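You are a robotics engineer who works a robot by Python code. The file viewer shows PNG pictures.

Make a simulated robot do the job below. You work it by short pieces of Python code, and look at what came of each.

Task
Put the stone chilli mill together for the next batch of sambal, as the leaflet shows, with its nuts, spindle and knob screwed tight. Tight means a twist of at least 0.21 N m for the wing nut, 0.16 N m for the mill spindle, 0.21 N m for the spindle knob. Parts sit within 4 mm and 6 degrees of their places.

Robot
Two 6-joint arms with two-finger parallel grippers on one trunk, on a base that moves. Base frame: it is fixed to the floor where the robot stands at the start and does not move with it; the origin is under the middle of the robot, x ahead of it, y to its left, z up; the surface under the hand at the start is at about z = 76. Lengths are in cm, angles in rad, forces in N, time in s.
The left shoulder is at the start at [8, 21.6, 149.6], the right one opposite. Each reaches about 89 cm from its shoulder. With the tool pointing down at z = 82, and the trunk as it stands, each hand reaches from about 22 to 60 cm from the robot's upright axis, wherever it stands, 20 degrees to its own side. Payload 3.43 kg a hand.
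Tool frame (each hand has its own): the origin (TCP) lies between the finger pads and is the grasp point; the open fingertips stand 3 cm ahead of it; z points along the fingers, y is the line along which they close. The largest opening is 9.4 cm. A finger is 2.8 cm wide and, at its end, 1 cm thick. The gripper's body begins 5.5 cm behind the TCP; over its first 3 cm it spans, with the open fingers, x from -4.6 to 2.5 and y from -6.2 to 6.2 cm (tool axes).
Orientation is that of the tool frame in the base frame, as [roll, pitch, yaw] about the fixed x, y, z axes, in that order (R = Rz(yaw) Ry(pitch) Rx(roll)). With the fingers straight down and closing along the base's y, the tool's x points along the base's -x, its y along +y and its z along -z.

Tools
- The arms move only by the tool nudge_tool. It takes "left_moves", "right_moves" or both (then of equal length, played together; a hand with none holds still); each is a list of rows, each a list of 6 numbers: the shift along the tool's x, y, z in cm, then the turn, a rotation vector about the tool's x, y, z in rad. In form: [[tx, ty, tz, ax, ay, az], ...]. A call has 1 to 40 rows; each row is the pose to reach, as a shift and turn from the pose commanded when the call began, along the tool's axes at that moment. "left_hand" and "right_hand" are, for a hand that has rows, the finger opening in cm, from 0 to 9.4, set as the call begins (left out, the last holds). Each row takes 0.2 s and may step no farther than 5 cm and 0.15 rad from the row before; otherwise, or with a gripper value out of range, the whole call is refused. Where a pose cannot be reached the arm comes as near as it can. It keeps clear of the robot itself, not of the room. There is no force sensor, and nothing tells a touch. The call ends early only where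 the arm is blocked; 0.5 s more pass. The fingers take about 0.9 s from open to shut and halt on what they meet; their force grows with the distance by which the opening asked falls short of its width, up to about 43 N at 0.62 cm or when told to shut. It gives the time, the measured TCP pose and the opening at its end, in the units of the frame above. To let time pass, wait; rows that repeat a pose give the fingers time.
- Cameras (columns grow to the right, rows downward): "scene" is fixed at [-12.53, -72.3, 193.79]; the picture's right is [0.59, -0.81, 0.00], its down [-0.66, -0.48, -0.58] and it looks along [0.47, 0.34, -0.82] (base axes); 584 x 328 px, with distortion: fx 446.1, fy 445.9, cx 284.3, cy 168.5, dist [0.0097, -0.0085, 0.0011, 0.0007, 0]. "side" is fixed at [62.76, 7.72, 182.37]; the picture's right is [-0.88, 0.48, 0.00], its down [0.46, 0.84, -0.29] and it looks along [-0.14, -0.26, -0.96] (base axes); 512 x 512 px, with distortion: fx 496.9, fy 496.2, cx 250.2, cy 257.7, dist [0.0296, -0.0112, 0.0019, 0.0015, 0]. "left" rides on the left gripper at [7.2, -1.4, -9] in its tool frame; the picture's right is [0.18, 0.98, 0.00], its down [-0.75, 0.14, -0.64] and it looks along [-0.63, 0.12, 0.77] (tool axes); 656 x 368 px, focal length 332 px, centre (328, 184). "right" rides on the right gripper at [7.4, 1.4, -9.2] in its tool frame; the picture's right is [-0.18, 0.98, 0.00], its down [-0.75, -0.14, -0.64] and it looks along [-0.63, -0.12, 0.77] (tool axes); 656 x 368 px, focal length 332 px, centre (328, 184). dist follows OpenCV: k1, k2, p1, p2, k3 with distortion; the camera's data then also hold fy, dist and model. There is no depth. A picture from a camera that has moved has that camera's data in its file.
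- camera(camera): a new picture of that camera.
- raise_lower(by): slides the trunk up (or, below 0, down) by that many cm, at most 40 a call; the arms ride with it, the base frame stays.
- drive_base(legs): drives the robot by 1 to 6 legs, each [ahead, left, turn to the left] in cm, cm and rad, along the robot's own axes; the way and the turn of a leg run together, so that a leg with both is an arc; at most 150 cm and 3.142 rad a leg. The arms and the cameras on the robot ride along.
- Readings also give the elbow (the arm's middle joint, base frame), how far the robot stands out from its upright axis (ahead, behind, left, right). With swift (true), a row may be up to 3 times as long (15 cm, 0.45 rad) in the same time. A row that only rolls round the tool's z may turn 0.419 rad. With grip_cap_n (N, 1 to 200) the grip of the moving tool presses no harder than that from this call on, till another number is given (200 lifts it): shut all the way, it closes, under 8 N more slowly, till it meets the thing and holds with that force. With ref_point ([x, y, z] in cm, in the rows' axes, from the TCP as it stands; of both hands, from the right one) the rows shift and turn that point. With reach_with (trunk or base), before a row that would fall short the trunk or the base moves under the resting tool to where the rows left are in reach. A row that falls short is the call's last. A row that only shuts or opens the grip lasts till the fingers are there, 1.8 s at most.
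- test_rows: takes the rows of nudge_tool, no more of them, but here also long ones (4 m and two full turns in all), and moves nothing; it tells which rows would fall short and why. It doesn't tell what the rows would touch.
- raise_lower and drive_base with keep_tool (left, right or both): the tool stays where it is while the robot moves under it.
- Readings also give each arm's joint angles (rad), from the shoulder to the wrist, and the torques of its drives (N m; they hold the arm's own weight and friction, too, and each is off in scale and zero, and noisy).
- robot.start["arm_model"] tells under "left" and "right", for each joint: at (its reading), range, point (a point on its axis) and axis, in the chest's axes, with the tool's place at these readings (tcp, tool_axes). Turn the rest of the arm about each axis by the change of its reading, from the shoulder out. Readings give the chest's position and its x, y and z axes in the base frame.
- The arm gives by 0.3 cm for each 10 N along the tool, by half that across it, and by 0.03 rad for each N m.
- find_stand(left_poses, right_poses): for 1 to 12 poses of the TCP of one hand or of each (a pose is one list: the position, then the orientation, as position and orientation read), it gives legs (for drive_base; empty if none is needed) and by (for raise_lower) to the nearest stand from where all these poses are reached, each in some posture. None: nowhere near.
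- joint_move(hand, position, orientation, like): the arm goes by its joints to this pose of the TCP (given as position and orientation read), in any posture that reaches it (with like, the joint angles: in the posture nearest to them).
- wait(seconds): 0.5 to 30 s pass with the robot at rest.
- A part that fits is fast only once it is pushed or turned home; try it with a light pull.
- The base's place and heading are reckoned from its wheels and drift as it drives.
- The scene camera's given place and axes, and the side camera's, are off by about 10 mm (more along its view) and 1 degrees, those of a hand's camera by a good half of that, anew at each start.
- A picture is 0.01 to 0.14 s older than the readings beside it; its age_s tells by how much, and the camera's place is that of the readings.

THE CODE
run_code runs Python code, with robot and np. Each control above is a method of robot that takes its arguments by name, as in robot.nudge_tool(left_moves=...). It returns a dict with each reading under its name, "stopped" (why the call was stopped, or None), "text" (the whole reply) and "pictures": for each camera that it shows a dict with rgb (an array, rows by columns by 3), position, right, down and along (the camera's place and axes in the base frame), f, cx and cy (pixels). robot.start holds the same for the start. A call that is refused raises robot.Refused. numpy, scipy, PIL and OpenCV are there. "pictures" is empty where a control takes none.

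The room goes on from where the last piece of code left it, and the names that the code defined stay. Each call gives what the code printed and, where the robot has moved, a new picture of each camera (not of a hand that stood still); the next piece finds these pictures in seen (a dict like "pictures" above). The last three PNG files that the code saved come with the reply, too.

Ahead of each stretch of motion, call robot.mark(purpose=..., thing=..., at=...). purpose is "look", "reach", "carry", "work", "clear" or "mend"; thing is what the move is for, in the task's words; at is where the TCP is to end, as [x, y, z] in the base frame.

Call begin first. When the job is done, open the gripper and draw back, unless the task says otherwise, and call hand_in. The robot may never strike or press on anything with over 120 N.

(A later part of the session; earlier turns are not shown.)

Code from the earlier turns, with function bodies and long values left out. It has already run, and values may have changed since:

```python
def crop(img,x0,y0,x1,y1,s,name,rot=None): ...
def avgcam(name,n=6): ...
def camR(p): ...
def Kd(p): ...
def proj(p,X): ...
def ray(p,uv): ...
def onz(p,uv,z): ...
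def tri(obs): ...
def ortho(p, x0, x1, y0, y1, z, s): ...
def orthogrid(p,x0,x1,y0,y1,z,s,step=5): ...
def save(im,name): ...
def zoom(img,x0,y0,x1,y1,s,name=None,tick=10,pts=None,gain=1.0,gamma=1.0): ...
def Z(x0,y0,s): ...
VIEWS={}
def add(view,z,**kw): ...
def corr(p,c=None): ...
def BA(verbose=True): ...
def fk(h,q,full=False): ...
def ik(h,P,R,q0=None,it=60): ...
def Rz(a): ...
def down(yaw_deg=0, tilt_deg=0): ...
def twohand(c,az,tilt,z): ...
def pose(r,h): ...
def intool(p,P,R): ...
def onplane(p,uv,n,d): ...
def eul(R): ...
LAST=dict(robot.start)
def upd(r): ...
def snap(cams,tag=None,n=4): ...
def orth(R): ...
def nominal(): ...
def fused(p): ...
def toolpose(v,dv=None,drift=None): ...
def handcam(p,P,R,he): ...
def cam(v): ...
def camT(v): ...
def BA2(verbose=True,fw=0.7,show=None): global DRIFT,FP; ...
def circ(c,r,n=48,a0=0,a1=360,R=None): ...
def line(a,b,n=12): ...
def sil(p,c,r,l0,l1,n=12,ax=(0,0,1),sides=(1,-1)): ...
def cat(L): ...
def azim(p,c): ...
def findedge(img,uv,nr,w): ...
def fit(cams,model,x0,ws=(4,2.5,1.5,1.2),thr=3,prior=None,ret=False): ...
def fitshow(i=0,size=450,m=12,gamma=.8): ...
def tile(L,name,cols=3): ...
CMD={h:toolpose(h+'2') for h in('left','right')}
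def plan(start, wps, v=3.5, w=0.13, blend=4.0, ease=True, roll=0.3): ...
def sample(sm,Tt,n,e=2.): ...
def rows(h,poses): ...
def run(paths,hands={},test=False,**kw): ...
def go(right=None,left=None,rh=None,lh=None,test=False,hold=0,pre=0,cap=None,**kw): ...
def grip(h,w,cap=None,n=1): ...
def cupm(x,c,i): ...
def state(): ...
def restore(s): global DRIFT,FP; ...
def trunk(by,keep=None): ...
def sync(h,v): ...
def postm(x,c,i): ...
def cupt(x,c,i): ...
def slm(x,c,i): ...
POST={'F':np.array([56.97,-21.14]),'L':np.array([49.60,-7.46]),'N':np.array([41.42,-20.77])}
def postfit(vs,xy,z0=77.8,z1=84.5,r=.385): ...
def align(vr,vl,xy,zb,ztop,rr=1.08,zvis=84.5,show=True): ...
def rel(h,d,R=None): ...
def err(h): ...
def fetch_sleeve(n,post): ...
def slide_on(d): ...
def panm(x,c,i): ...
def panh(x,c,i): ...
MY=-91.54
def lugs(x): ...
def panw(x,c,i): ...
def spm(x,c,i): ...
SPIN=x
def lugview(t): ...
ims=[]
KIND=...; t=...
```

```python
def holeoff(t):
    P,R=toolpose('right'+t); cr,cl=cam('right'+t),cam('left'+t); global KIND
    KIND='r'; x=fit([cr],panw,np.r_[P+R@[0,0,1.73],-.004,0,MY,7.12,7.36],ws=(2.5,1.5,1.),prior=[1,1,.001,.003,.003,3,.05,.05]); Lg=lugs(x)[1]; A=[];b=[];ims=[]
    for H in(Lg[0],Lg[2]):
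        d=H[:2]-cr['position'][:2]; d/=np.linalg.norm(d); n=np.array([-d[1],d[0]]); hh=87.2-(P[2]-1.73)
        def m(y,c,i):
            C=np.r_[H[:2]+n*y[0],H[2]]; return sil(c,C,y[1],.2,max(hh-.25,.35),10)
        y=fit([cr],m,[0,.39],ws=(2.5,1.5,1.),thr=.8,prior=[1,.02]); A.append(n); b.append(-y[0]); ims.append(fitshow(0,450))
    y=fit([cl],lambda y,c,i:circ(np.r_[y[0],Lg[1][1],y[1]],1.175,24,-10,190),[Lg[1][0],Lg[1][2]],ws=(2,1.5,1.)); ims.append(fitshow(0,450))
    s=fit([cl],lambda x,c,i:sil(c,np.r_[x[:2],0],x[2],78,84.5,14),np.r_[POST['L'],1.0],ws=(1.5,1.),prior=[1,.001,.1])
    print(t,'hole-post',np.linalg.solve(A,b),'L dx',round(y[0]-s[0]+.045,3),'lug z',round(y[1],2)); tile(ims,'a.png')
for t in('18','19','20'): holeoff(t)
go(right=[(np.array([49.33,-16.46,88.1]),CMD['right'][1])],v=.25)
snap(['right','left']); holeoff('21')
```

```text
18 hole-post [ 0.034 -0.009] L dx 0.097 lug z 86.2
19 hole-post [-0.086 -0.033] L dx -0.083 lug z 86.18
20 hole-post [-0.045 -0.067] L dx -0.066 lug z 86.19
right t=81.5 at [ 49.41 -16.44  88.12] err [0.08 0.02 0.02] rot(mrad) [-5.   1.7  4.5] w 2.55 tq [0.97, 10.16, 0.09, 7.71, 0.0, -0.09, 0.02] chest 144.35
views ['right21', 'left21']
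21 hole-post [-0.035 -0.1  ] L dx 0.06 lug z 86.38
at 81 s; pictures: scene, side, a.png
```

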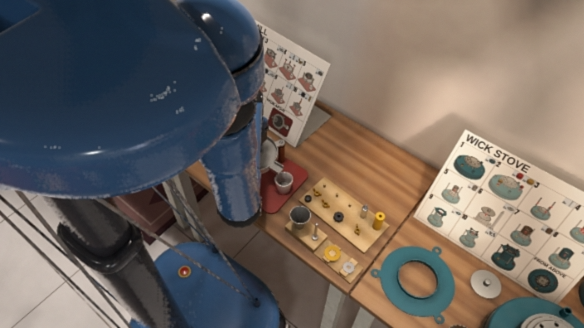

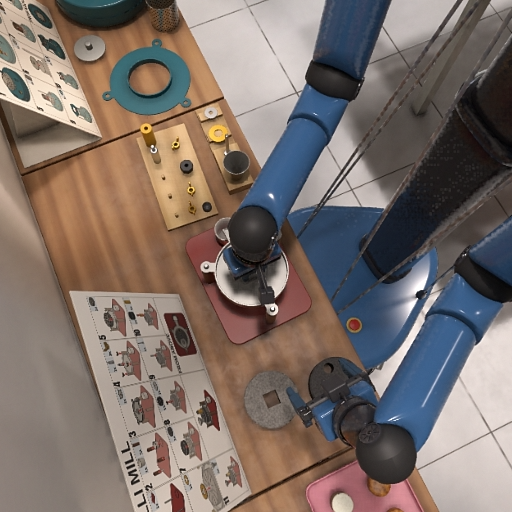

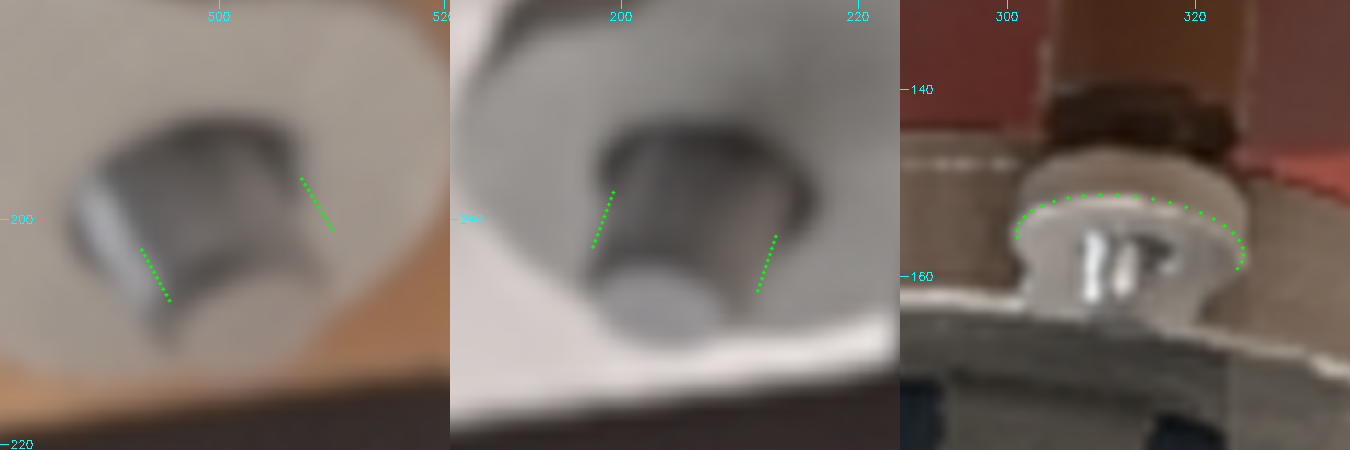

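```python
go(right=[rel('right',[-.06,-.025,-.05]),rel('right',[-.06,-.025,-.7])],v=.15,blend=.02)
snap(['right','left']); lugview('22')
```

```text
right t=82.9 at [ 49.17 -16.5   87.51] err [-0.1   -0.015  0.11 ] rot(mrad) [-5.   1.7  4.5] w 2.55 tq [0.22, 10.46, 0.19, 7.41, -0.12, 0.24, -0.04] chest 144.35
views ['right22', 'left22']
at 83 s; pictures: scene, right, side, a.png
```

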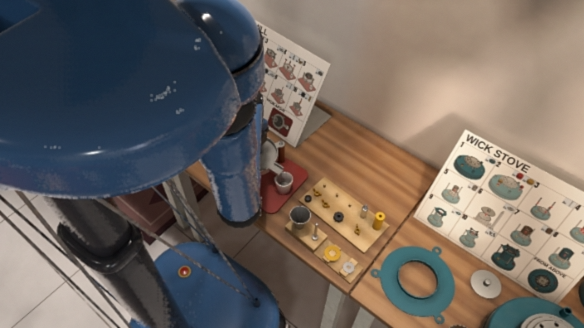

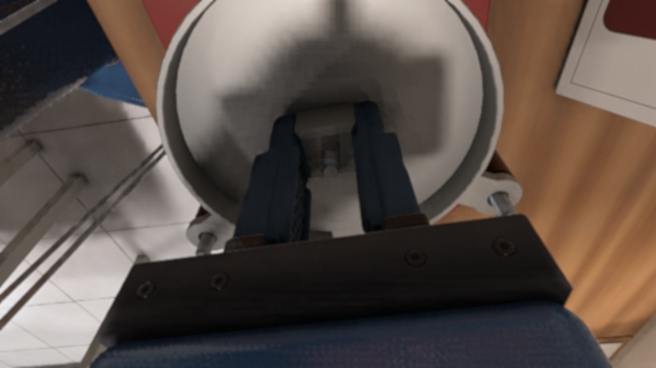

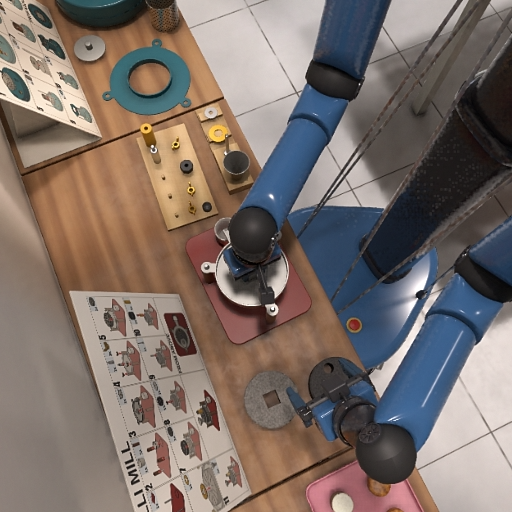

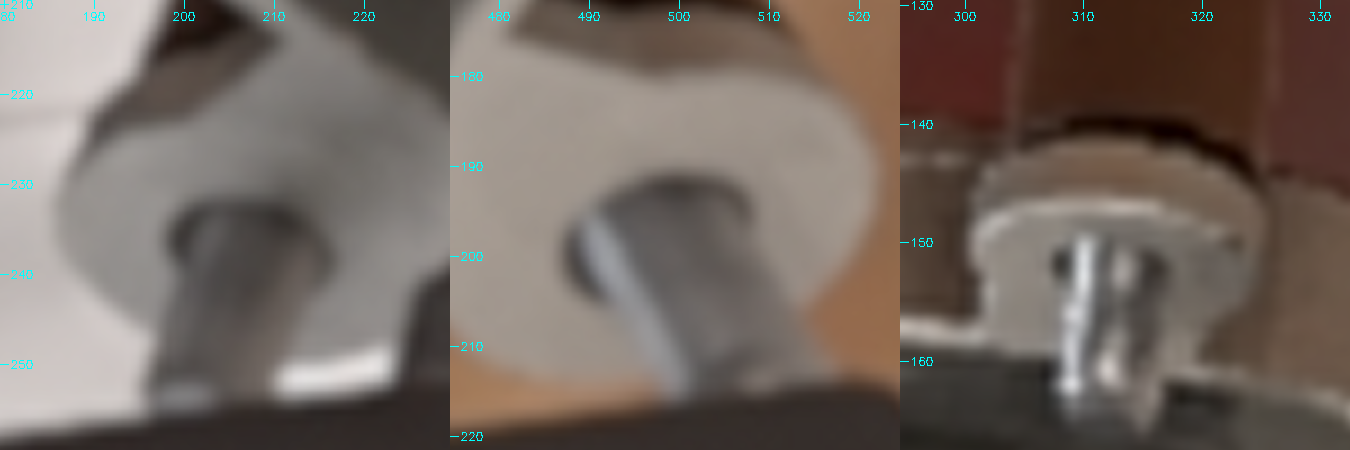

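```python
robot.mark(purpose='carry',thing='pan',at=[49.25,-16.48,87.2])
go(right=[rel('right',[0,0,-.2])],v=.2)
P=CMD['right'][0]
robot.mark(purpose='clear',thing='pan',at=[P[0],P[1],91.5])
grip('right',3.6)
robot.mark(purpose='reach',thing='mill spindle',at=[54.87,-52.61,81.6])
go(right=[([P[0],P[1],92],down(MY)),([54.87,-52.61,92],down(0)),([54.87,-52.61,87],down(0),2.2)],blend=1.8)
snap(['right','left','side'])
x=fit([cam('right23')],spm,SPIN,ws=(2.5,1.5,1.),thr=1.5,prior=[1,1,.001,.05,.05,.1,.05,.1]); print(x,fit.info); save(fitshow(0,600),'a.png')
zoom(VIEWS['left23']['rgb'],225,110,385,245,8,'b.png',gamma=.8)
```

```text
right t=83.8 at [ 49.31 -16.41  87.34] err [0.04  0.075 0.14 ] rot(mrad) [-3.   1.7  4.5] w 2.55 tq [0.63, 9.7, 0.12, 6.94, -0.04, 0.13, 0.03] chest 144.35
right t=84.5 at [ 49.2  -16.46  87.18] err [-0.07   0.025 -0.02 ] rot(mrad) [-3.   1.7  4.5] w 3.56 tq [0.16, 8.89, 0.35, 6.16, -0.05, -0.02, 0.05] chest 144.35
right t=88.7 at [ 54.83 -52.55  87.09] err [-0.04  0.06  0.09] rot(mrad) [-1.6 -1.   2.6] w 3.56 tq [0.56, 9.36, -0.03, 6.59, -0.06, 0.06, 0.05] chest 144.35
views ['right23', 'left23', 'side23']
[ 54.748 -52.619  83.305   0.283   0.391  81.367   0.9    77.081] n=70/82 med=0.12
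at 89 s; pictures: scene, right, side, a.png, b.png
```

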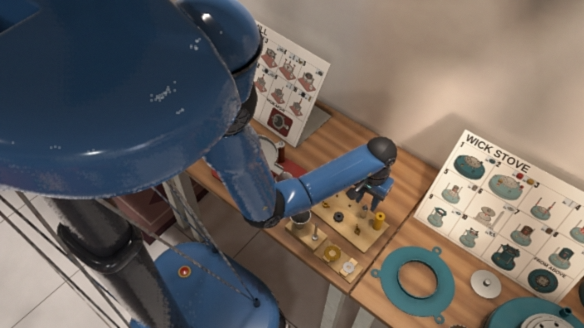

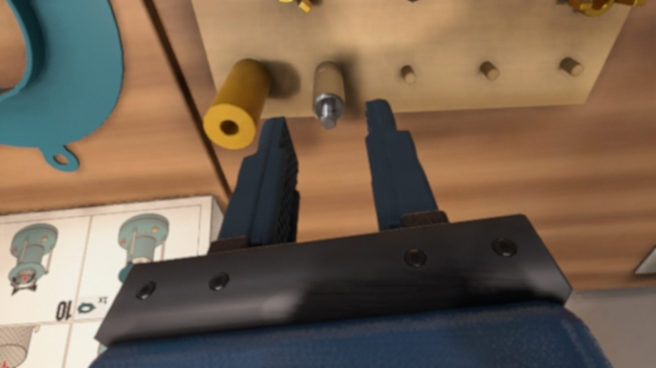

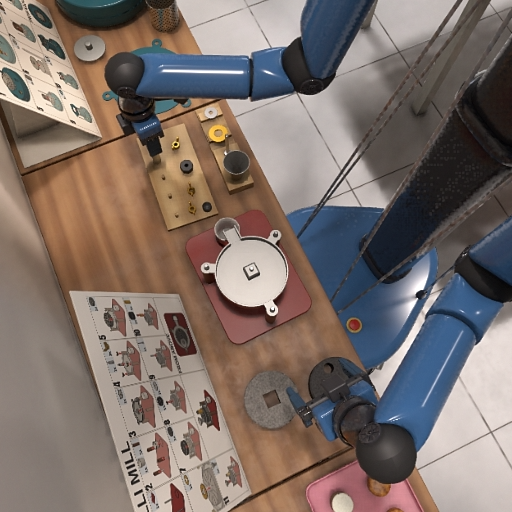

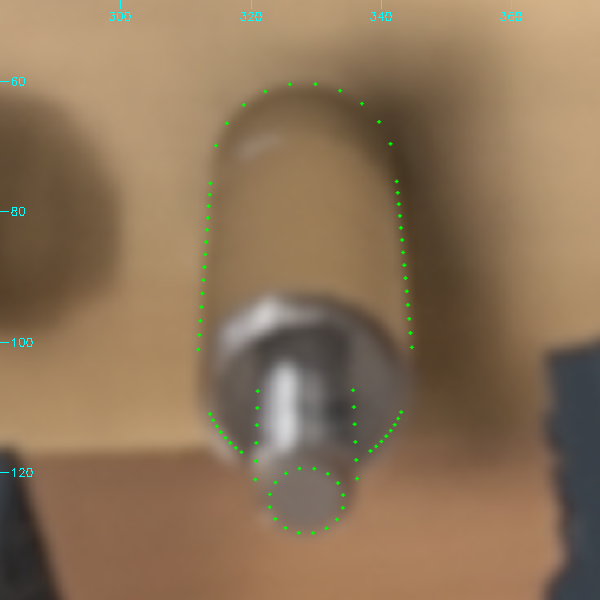

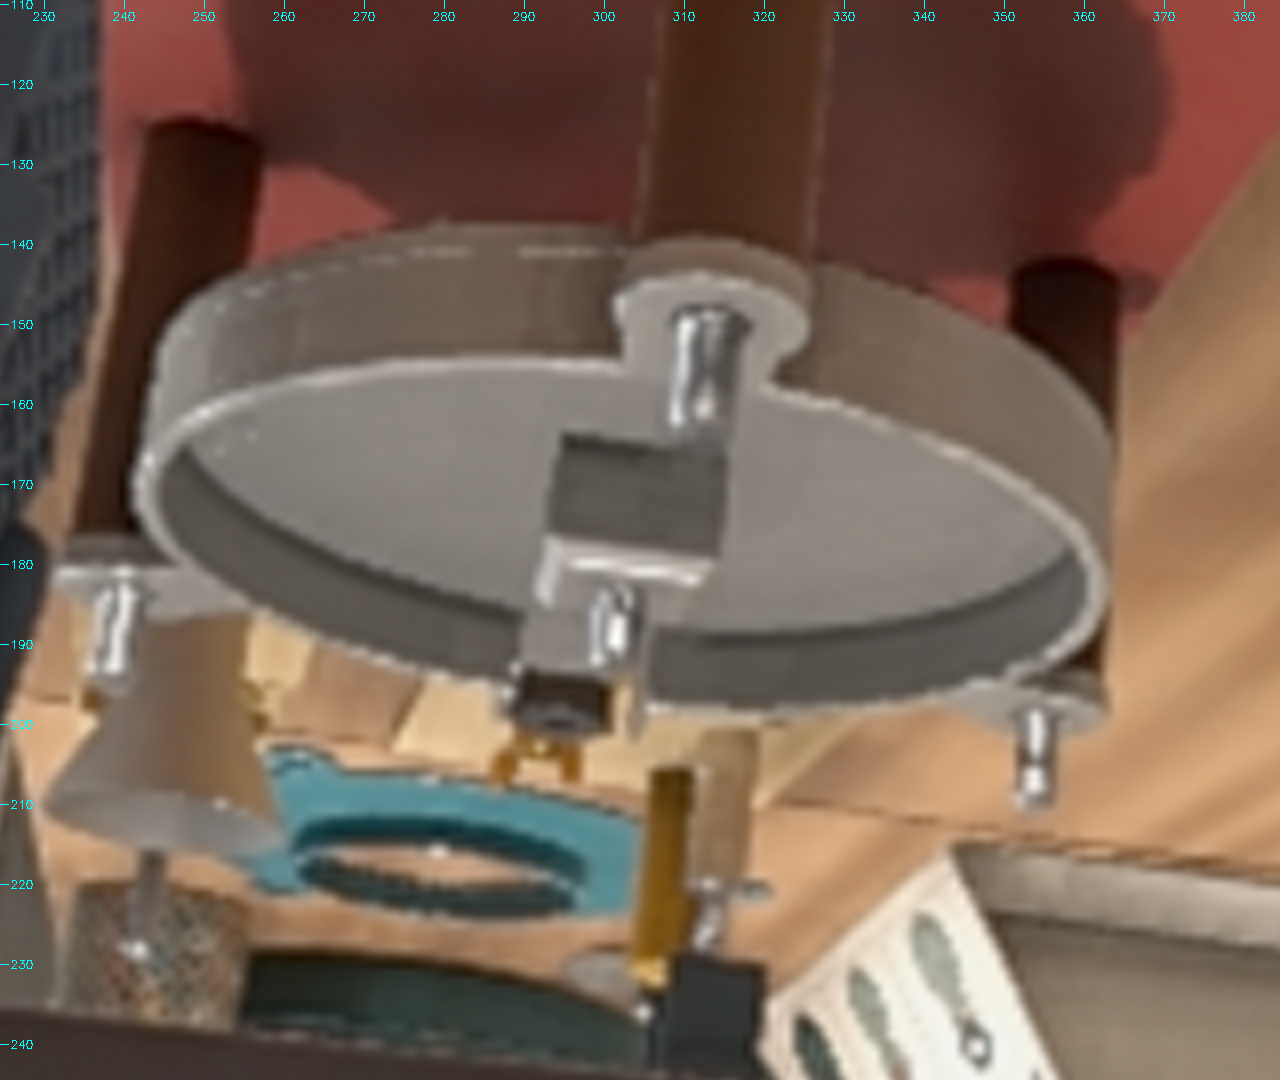

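```python
P,R=toolpose('right23'); d=np.r_[x[:2]-P[:2],0]; print(P,d)
go(right=[(np.r_[CMD['right'][0][:2]+d[:2]*.8,81.6],down(0))],v=2)
grip('right',0,cap=200)
P=CMD['right'][0]; MC=np.array([49.26,-16.46])
robot.mark(purpose='carry',thing='mill spindle',at=[MC[0],MC[1],92])
go(right=[([P[0],P[1],88.5],down(0),2.5),([53.5,-43,94.2],down(50)),([51,-28,94.2],down(130)),(np.r_[MC,94.2],down(180)),(np.r_[MC,92.7],down(180),1)],blend=2.5,w=.14)
snap(['right','left'])
zoom(VIEWS['right24']['rgb'],250,40,410,220,6,'a.png',gamma=.8)
zoom(VIEWS['left24']['rgb'],270,165,335,245,13,'b.png',gamma=.8)
```

```text
[ 54.813 -52.592  87.152] [-0.065 -0.028  0.   ]
right t=90.1 at [ 54.81 -52.53  81.58] err [-0.008  0.102 -0.02 ] rot(mrad) [-1.6 -1.   2.6] w 3.56 tq [0.16, 9.1, 0.28, 6.58, -0.06, 0.01, 0.04] chest 144.35
right t=90.9 at [ 54.82 -52.52  81.55] err [ 0.002  0.112 -0.05 ] rot(mrad) [-1.6 -1.   2.6] w 1.7 tq [0.34, 10.01, 0.34, 6.2, -0.02, 0.08, 0.01] chest 144.35
right t=97.2 at [ 49.14 -16.34  92.66] err [-0.12  0.12 -0.04] rot(mrad) [-2.6  2.  -1. ] w 1.7 tq [-0.18, 8.79, 0.15, 6.16, -0.1, 0.23, 0.09] chest 144.35
views ['right24', 'left24']
at 97 s; pictures: scene, right, side, a.png, b.png
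```

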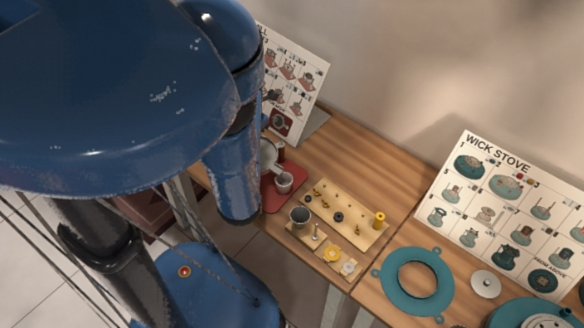

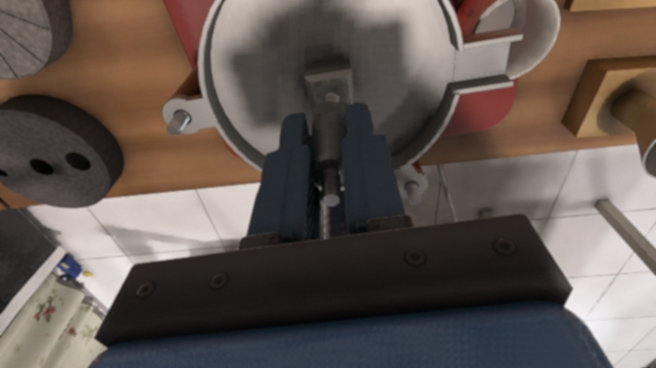

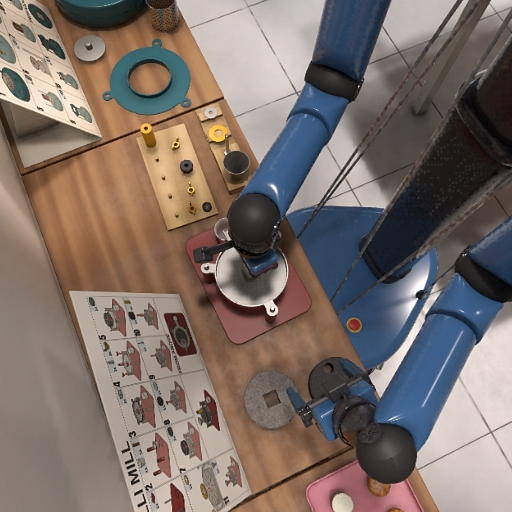

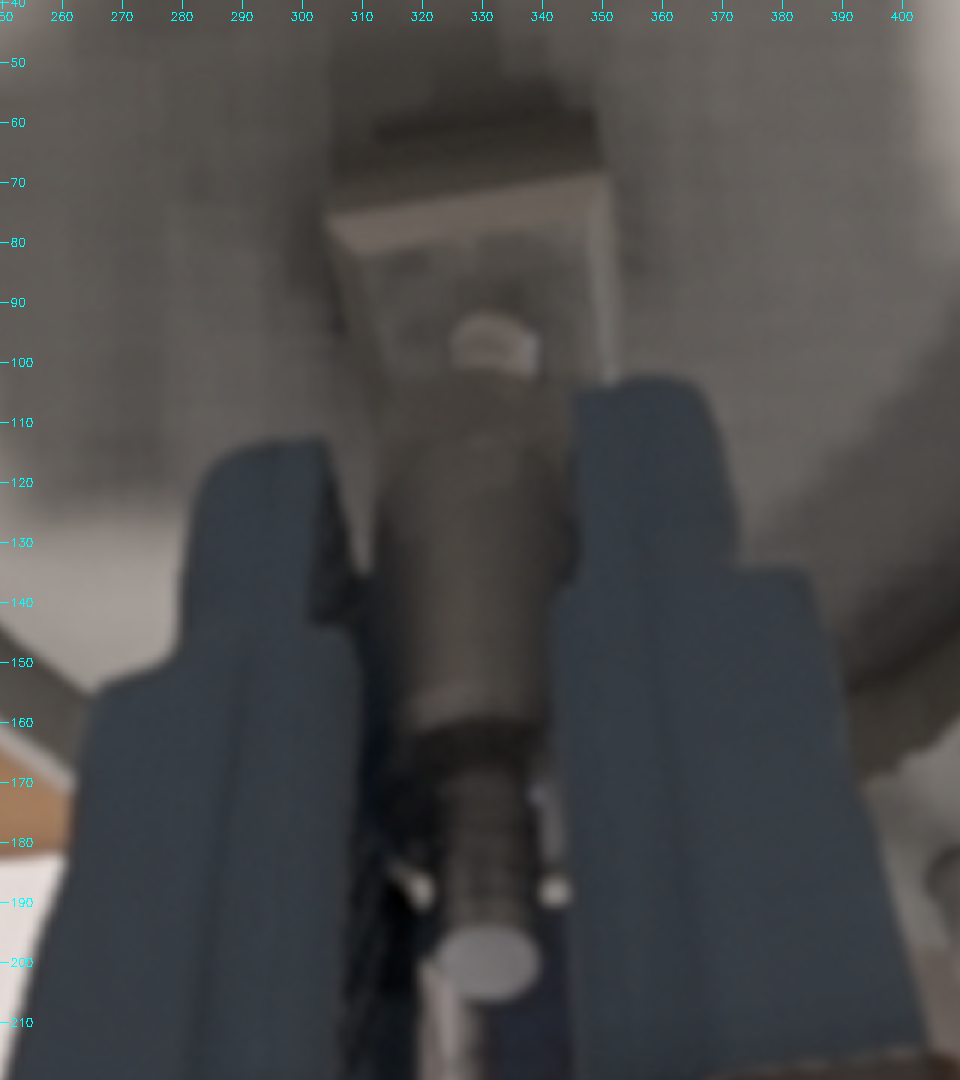

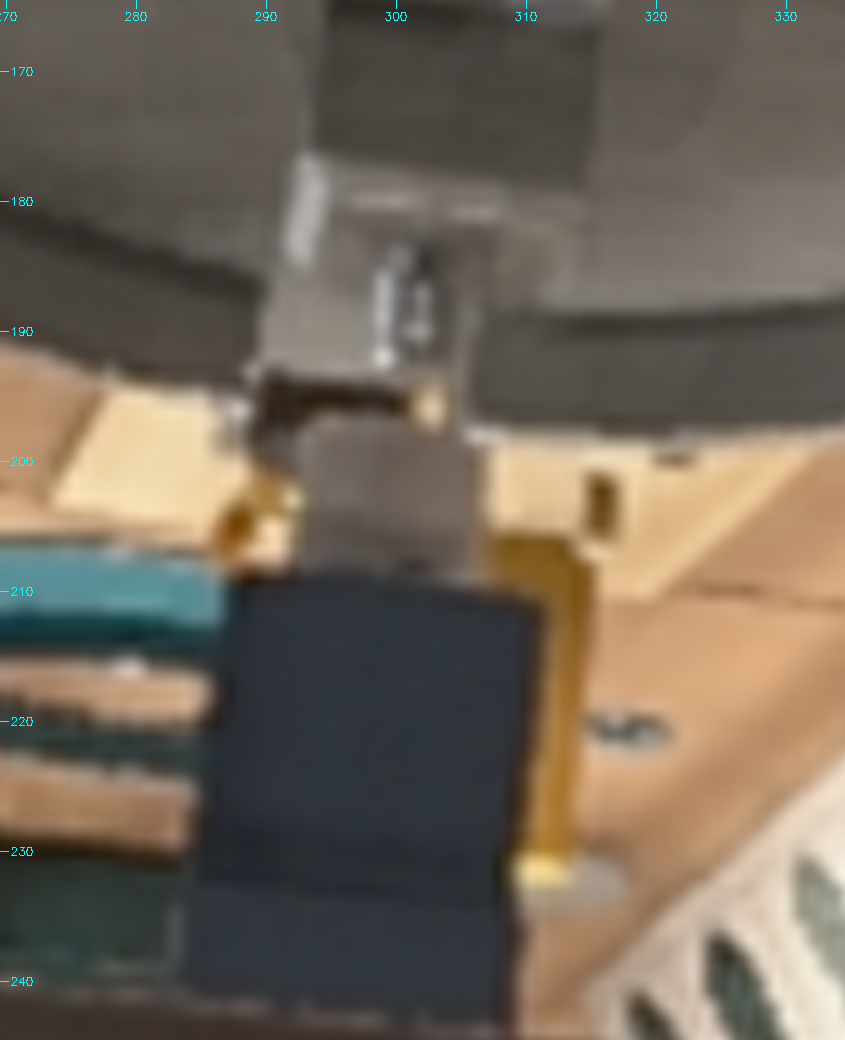

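```python
def rimfit(v,arcs,z=85.68,x0=None,zprior=.001):
    m=lambda x,c,i:cat([circ([x[0],x[1],x[2]],r,14,a,b) for a,b in arcs for r in(x[3],)])
    x=fit([cam(v)],m,[*(MC if x0 is None else x0),z,7.11],ws=(2.5,1.5,1.),prior=[1,1,zprior,.02]); return x
P,R=toolpose('right24'); print('tool',P)
x=rimfit('right24',[(40,130),(-135,-105),(-70,-40)]); print('rim',x,fit.info); ims=[fitshow(0)]
def bossm(x,c,i):
    Q=Rz(np.radians(MY+90)); C=np.r_[x[:2],x[2]]; h=1.28; f=lambda a,b,z=0:C+Q@np.array([a,b,z])
    return cat([line(f(h,-1),f(h,1)),line(f(1,-h),f(-.5,-h)),line(f(1,h),f(0,h)),line(f(1.03,-.8,.3),f(1.03,.8,.3))])
x=fit([cam('right24')],bossm,[*MC,85.77],ws=(3,1.5,1.),thr=1,prior=[1,1,.001]); print('boss',x,fit.info); ims.append(fitshow(0,gamma=.6))
x=fit([camT('right24')],lambda x,c,i:circ(x[:3],x[3],20),[0,0,81.58-83.3,.29],ws=(3,1.5,1.),prior=[1,1,.001,.1]); print('top in tool',x,fit.info); ims.append(fitshow(0,gamma=.6))
x=rimfit('left24',[(-70,20),(-170,-110)],zprior=.3); print('rim left',x,fit.info); ims.append(fitshow(0))
x=fit([cam('left24')],lambda x,c,i:sil(c,np.r_[x[:2],0],x[2],88.3,89.3,10),[49.15,P[1],.88],ws=(2,1.5,1.),prior=[1,.001,.1]); print('spindle left',x,fit.info); ims.append(fitshow(0))
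x=fit([cam('left24')],lambda x,c,i:sil(c,np.r_[x[:2],0],x[2],84.4,85.6,10),[49.26,-16.46+1.28,1.28],ws=(2,1.5,1.),prior=[1,.001,.1]); print('boss face left',x,fit.info); ims.append(fitshow(0))
tile(ims,'a.png')
```

```text
tool [ 49.168 -16.269  92.73 ]
rim [ 49.338 -16.454  85.68    7.023] n=32/42 med=0.12
boss [ 49.335 -16.429  85.77 ] n=43/48 med=0.09
top in tool [ 0.14   0.042 -1.72   0.308] n=20/20 med=0.11
rim left [ 49.247 -16.678  85.521   7.108] n=28/28 med=0.16
spindle left [ 49.177 -16.269   0.889] n=19/20 med=0.34
boss face left [ 49.287 -15.18    1.288] n=20/20 med=0.12
at 97 s; pictures: a.png
```

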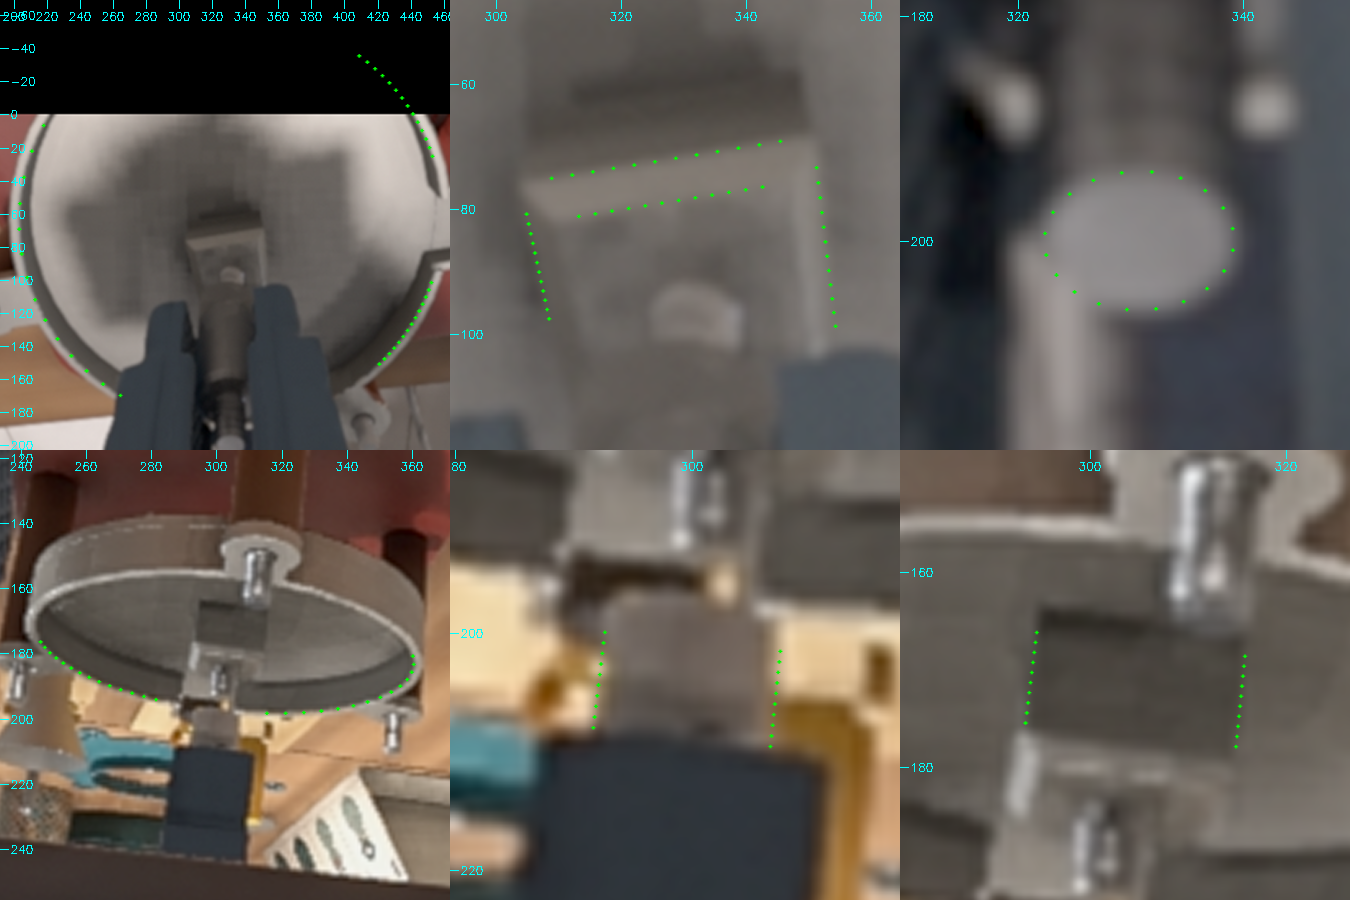

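```python
go(right=[rel('right',[.09,-.13,-.35]),rel('right',[.09,-.13,-1.3])],v=.35,blend=.1)
snap(['right','left'])
def pair(t,lbox=(270,160,335,235)):
    a=zoom(VIEWS['right'+t]['rgb'],260,60,400,220,4.5,None,gamma=.7,tick=20); b=zoom(VIEWS['left'+t]['rgb'],*lbox,720/(lbox[3]-lbox[1]),None,gamma=.8); save(np.hstack([a[:715],b[:715]]),'a.png')
pair('25'); print(toolpose('right25')[0],LAST['right_joint angles'])
```

```text
right t=98.6 at [ 49.3  -16.51  91.38] err [-0.05  0.08 -0.02] rot(mrad) [-2.6  2.  -1. ] w 1.7 tq [0.65, 9.44, 0.17, 6.51, -0.16, 0.03, 0.01] chest 144.35
views ['right25', 'left25']
[ 49.305 -16.507  91.453] [-0.613, -0.014, 0.0, 1.822, 0.0, -1.81, -2.531]
at 99 s; pictures: scene, right, side, a.png
```

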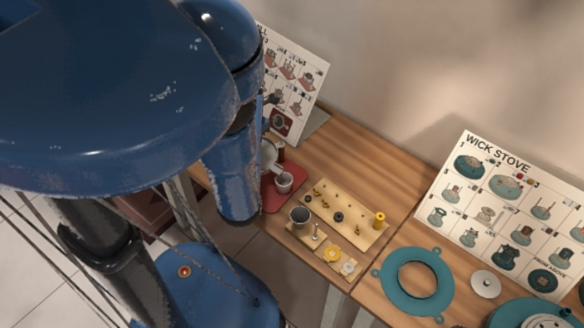

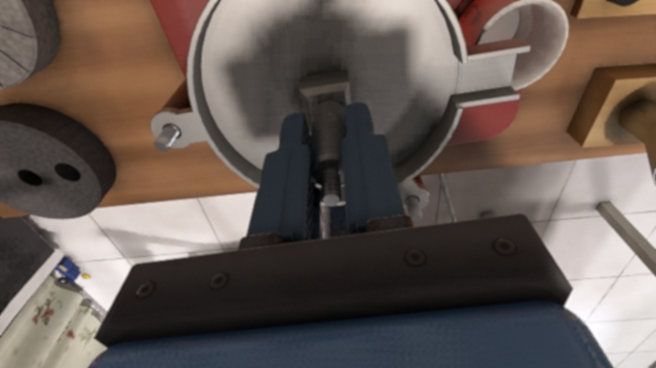

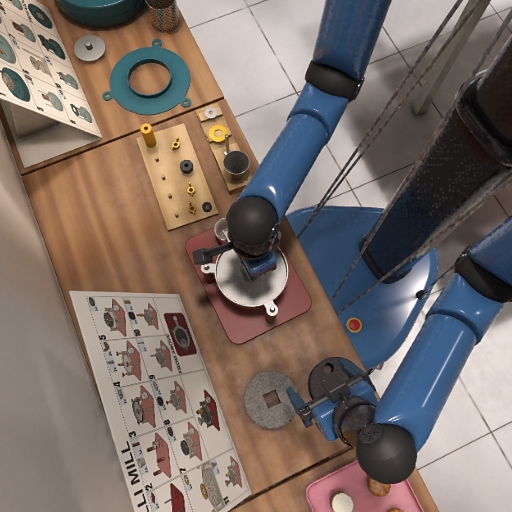

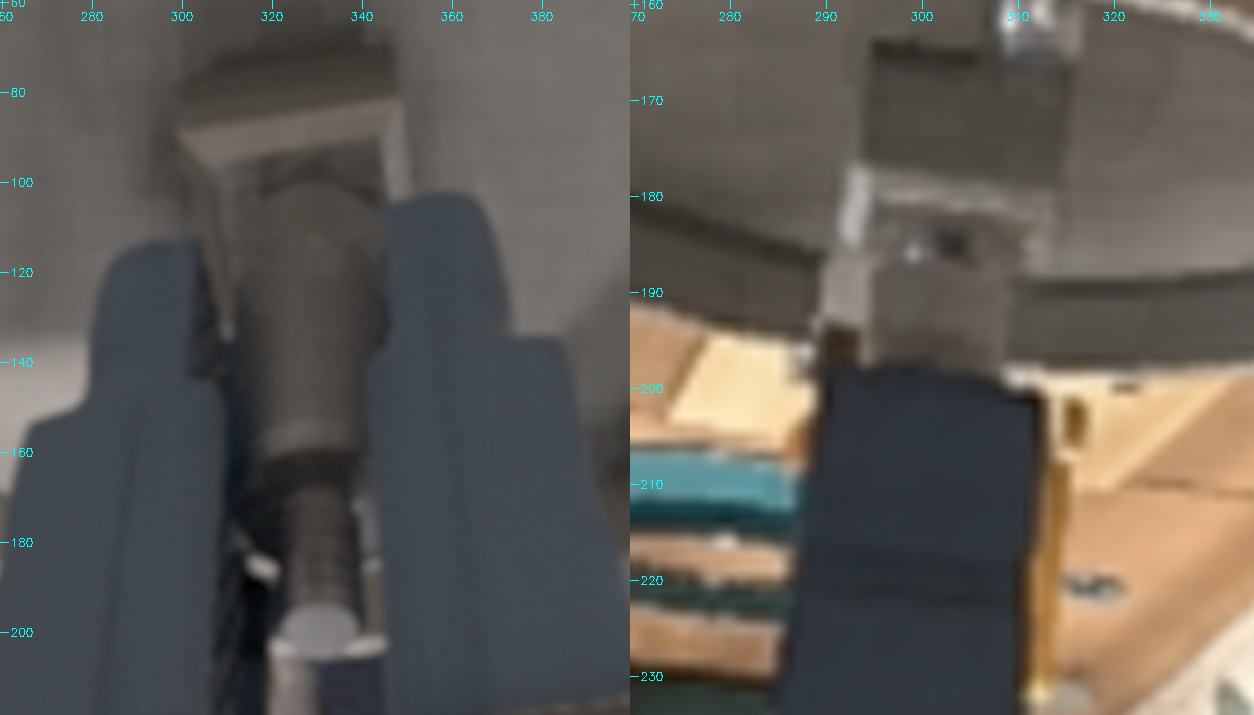

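```python
robot.mark(purpose='work',thing='mill spindle',at=[49.3,-16.5,90.8])
YAW={'right':180.}
def twist(deg,dz=0.,step=.3,hold=0,h='right',off=None,**kw):
    # turn about the vertical through the tool (or through tool point off); deg<0 = clockwise from above
    P0,R0=CMD[h]; n=max(1,int(np.ceil(abs(np.radians(deg))/step))); n+=(1 if n>2 else 0)
    vv=np.ones(n); 
    if n>3: vv[0]=vv[-1]=.5
    s=np.cumsum(vv)/vv.sum(); o=np.zeros(3) if off is None else np.array(off,float); c=P0+R0@o; ps=[]
    for a in s:
        R=Rz(np.radians(deg*a))@R0; ps.append((c-R@o+[0,0,dz*a],R))
    YAW[h]+=deg; r=run({h:ps+[ps[-1]]*hold},**kw); print('   yaw',YAW[h],'j7',r[h+'_joint angles'][6]); return r
go(right=[rel('right',[0,0,-.45])],v=.25)
twist(-90,-.03)
snap(['right','left']); pair('26'); print(toolpose('right26')[0])
```

```text
right t=99.5 at [ 49.16 -16.45  91.25] err [-0.19  0.14  0.3 ] rot(mrad) [-0.6  0.  -1. ] w 1.7 tq [0.22, 8.28, 0.2, 5.47, -0.12, 0.3, 0.07] chest 144.36
right t=101.3 at [ 49.15 -16.45  91.22] err [-0.2   0.14  0.3 ] rot(mrad) [-0.   1.6  3.8] w 1.7 tq [0.35, 7.77, 0.12, 5.38, -0.07, 0.27, 0.04] chest 144.35
   yaw 90.0 j7 -0.962
views ['right26', 'left26']
[ 49.246 -16.463  91.245]
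at 101 s; pictures: scene, right, side, a.png
```

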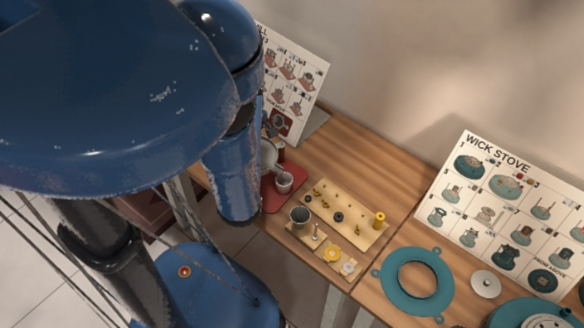

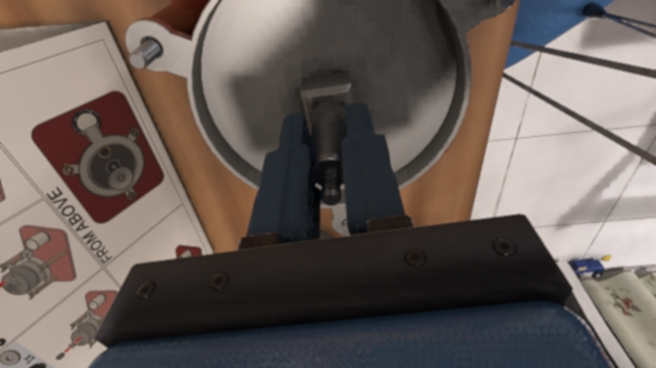

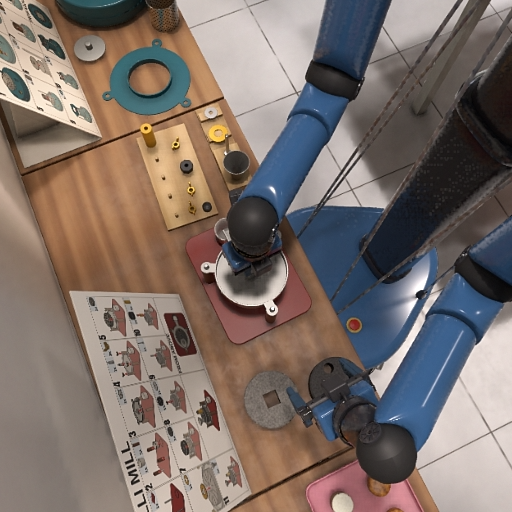

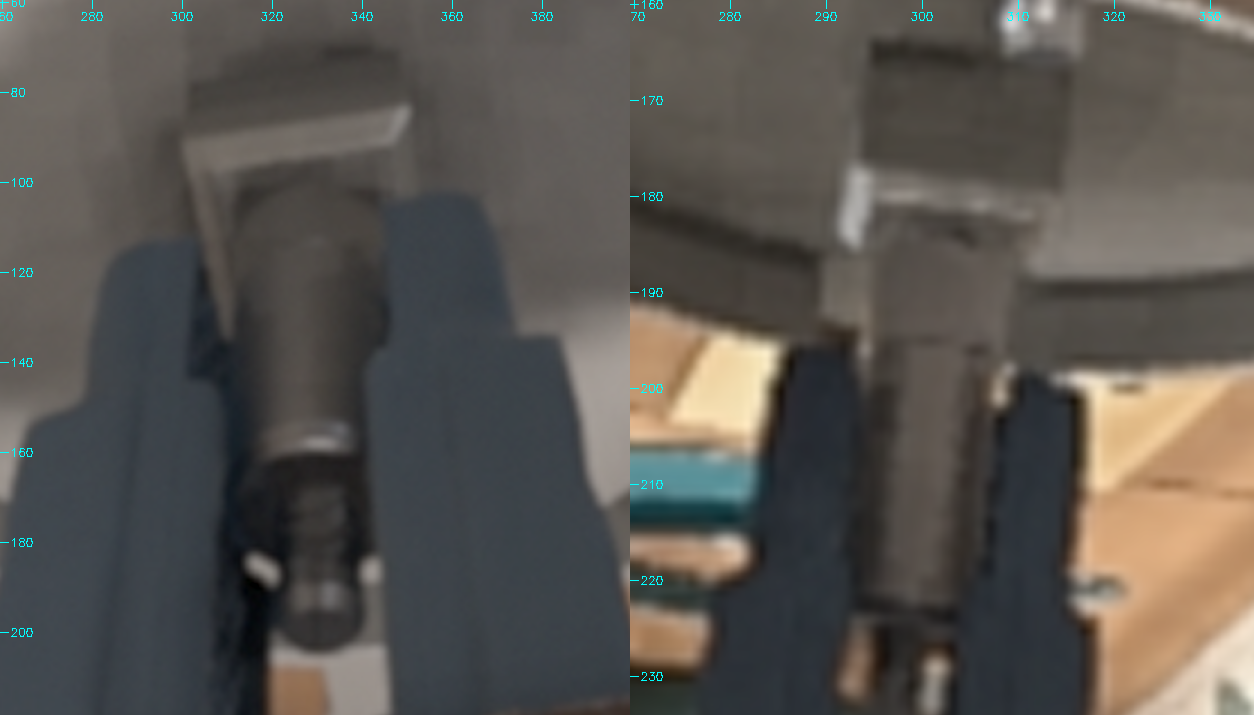

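```python
r=twist(-110,-.04,hands={'right':0},grip_cap_n=15)
r=twist(-110,-.04)
snap(['right','left']); pair('27'); print(toolpose('right27')[0])
```

```text
right t=103.2 at [ 49.29 -16.73  91.13] err [-0.06 -0.14  0.25] rot(mrad) [ 3.4 -1.2  1.5] w 1.77 tq [1.52, 7.88, 0.42, 5.18, -0.51, 0.12, 0.04] chest 144.35
   yaw -20.0 j7 0.958
right t=105.1 at [ 49.3  -16.72  91.09] err [-0.05 -0.13  0.25] rot(mrad) [-1.8 -0.6 -0.7] w 1.77 tq [0.25, 7.74, 0.15, 5.43, -0.1, 0.27, 0.02] chest 144.35
   yaw -130.0 j7 2.88
views ['right27', 'left27']
[ 49.311 -16.623  91.123]
at 105 s; pictures: scene, right, side, a.png
```

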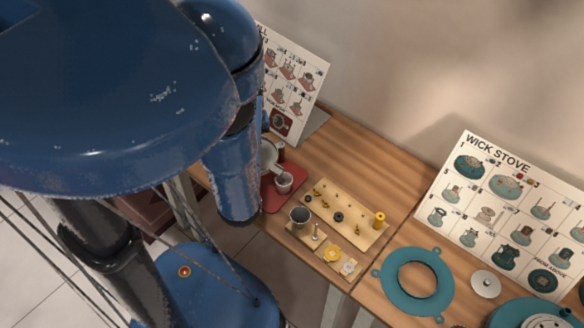

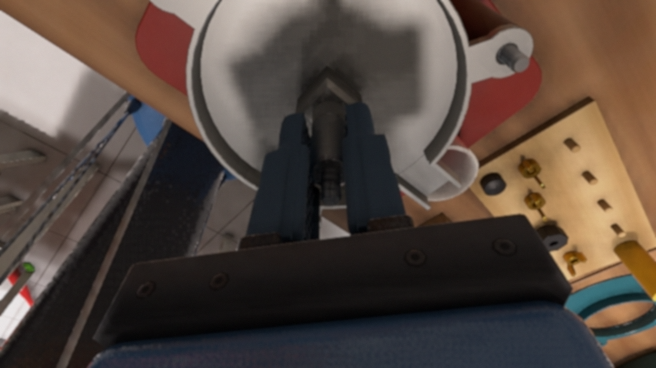

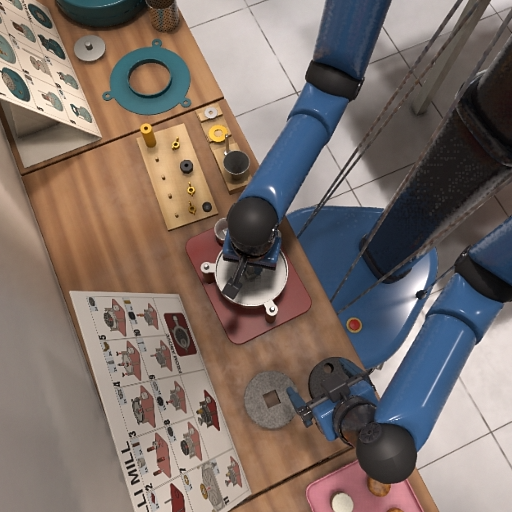

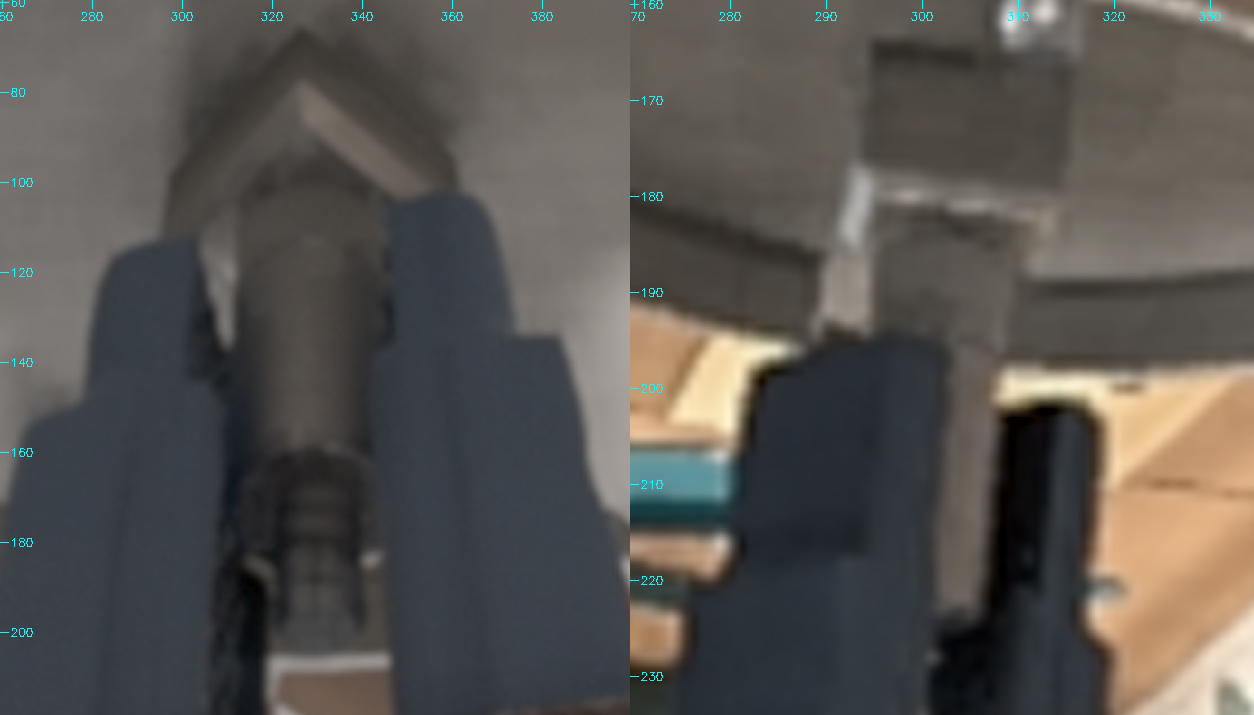

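```python
def rewind(to,w,xy=None,z=None,cap=15):
    grip('right',w,cap=200)
    P0,R0=CMD['right']; deg=to-YAW['right']; n=int(np.ceil(abs(np.radians(deg))/.40))+1; vv=np.ones(n); vv[0]=vv[-1]=.5; s=np.cumsum(vv)/vv.sum()
    P1=P0.copy()
    if xy is not None: P1[:2]=xy
    if z is not None: P1[2]=z
    run({'right':[(P0+(P1-P0)*a,Rz(np.radians(deg*a))@R0) for a in s]}); YAW['right']=to
    if cap: grip('right',0,cap=cap)
rewind(200,3.0,xy=[49.30,-16.54],z=91.0)
for k in range(3):
    r=twist(-110,-.06)
    if abs(r['right_joint torques'][6]-.03)>.11: break
snap(['right','left']); pair('28'); print(toolpose('right28')[0])
```

```text
right t=106.3 at [ 49.23 -16.6   90.84] err [-0.12 -0.01  0.  ] rot(mrad) [-1.8 -0.6 -0.7] w 2.95 tq [0.44, 8.72, 0.35, 6.35, -0.07, 0.15, 0.02] chest 144.35
right t=109.9 at [ 49.33 -16.5   91.1 ] err [0.03 0.04 0.1 ] rot(mrad) [-3.4 -1.2  3.9] w 2.95 tq [0.54, 7.76, 0.38, 6.4, -0.08, 0.06, 0.1] chest 144.35
right t=112.0 at [ 49.3  -16.57  90.99] err [ 0.   -0.03 -0.01] rot(mrad) [-1.9  3.6  1.9] w 1.77 tq [0.56, 9.75, 0.21, 7.33, -0.09, 0.22, 0.07] chest 144.35
right t=114.4 at [ 49.32 -16.6   90.98] err [ 0.02 -0.06  0.04] rot(mrad) [4.  2.6 4.8] w 1.77 tq [0.0, 10.54, 0.22, 7.34, -0.13, 0.02, -0.04] chest 144.43
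   yaw 90 j7 -0.965
right t=116.5 at [ 49.3  -16.46  90.97] err [0.   0.08 0.09] rot(mrad) [ 1.5 -0.5 -1.5] w 1.77 tq [0.83, 9.35, 0.19, 6.86, -0.2, 0.14, 0.0] chest 144.43
   yaw -20 j7 0.96
right t=118.5 at [ 49.29 -16.45  90.95] err [-0.01  0.09  0.13] rot(mrad) [ 1.1 -0.2 -0.7] w 1.77 tq [0.81, 10.18, 0.32, 8.0, -0.08, -0.11, 0.09] chest 144.43
   yaw -130 j7 2.882
views ['right28', 'left28']
[ 49.316 -16.407  90.915]
at 119 s; pictures: scene, side, a.png
```

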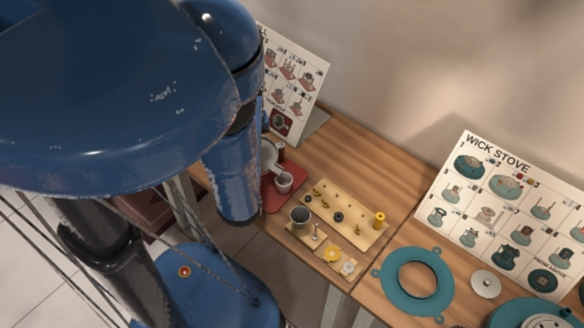

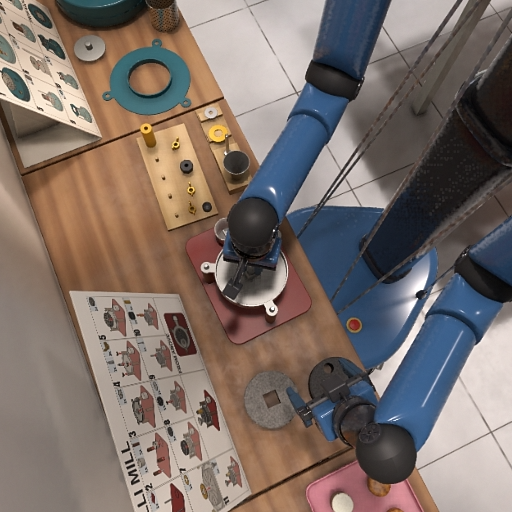

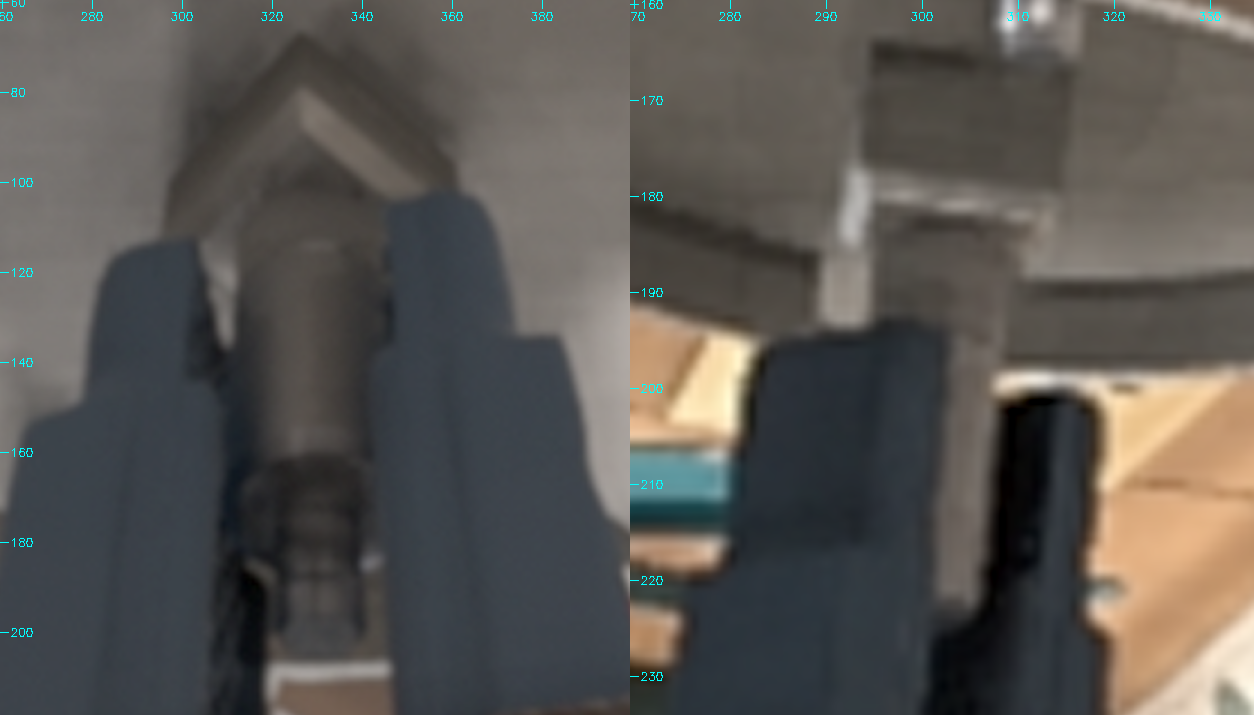

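```python
rewind(200,2.6,xy=[49.30,-16.54],z=90.85)
for k in range(3):
    r=twist(-110,-.04)
    if abs(r['right_joint torques'][6]-.03)>.13: break
snap(['right','left']); pair('29'); print(toolpose('right29')[0])
```

```text
right t=119.5 at [ 49.37 -16.65  91.09] err [ 0.07 -0.11  0.27] rot(mrad) [ 1.1 -0.2 -2.7] w 2.57 tq [0.55, 8.97, -0.04, 6.05, 0.0, 0.13, 0.03] chest 144.43
right t=123.9 at [ 49.27 -16.57  91.  ] err [-0.03 -0.03  0.15] rot(mrad) [-0.9  0.7 -1.1] w 2.57 tq [0.55, 8.44, 0.02, 5.96, -0.02, 0.22, 0.02] chest 144.43
right t=125.1 at [ 49.25 -16.56  91.04] err [-0.05 -0.02  0.19] rot(mrad) [-0.9  0.7 -1.1] w 1.75 tq [0.5, 9.64, 0.18, 7.01, -0.13, 0.19, 0.01] chest 144.43
right t=127.2 at [ 49.25 -16.32  90.95] err [-0.05  0.22  0.14] rot(mrad) [-0.  -0.6 -2.2] w 1.75 tq [2.22, 8.47, 0.41, 5.89, -0.46, -0.41, 0.06] chest 144.39
   yaw 90 j7 -0.958
right t=129.2 at [ 49.34 -16.43  90.96] err [0.04 0.11 0.19] rot(mrad) [-0.1 -2.1 -4.5] w 1.75 tq [0.66, 7.4, 0.16, 5.9, 0.08, -0.04, 0.12] chest 144.4
   yaw -20 j7 0.963
right t=131.6 at [ 49.21 -16.51  90.67] err [-0.09  0.03 -0.06] rot(mrad) [0.4 0.5 2.3] w 1.75 tq [0.59, 10.37, 0.08, 7.14, -0.05, 0.45, 0.0] chest 144.4
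   yaw -130 j7 2.88
views ['right29', 'left29']
[ 49.255 -16.461  90.793]
at 132 s; pictures: scene, side, a.png
```

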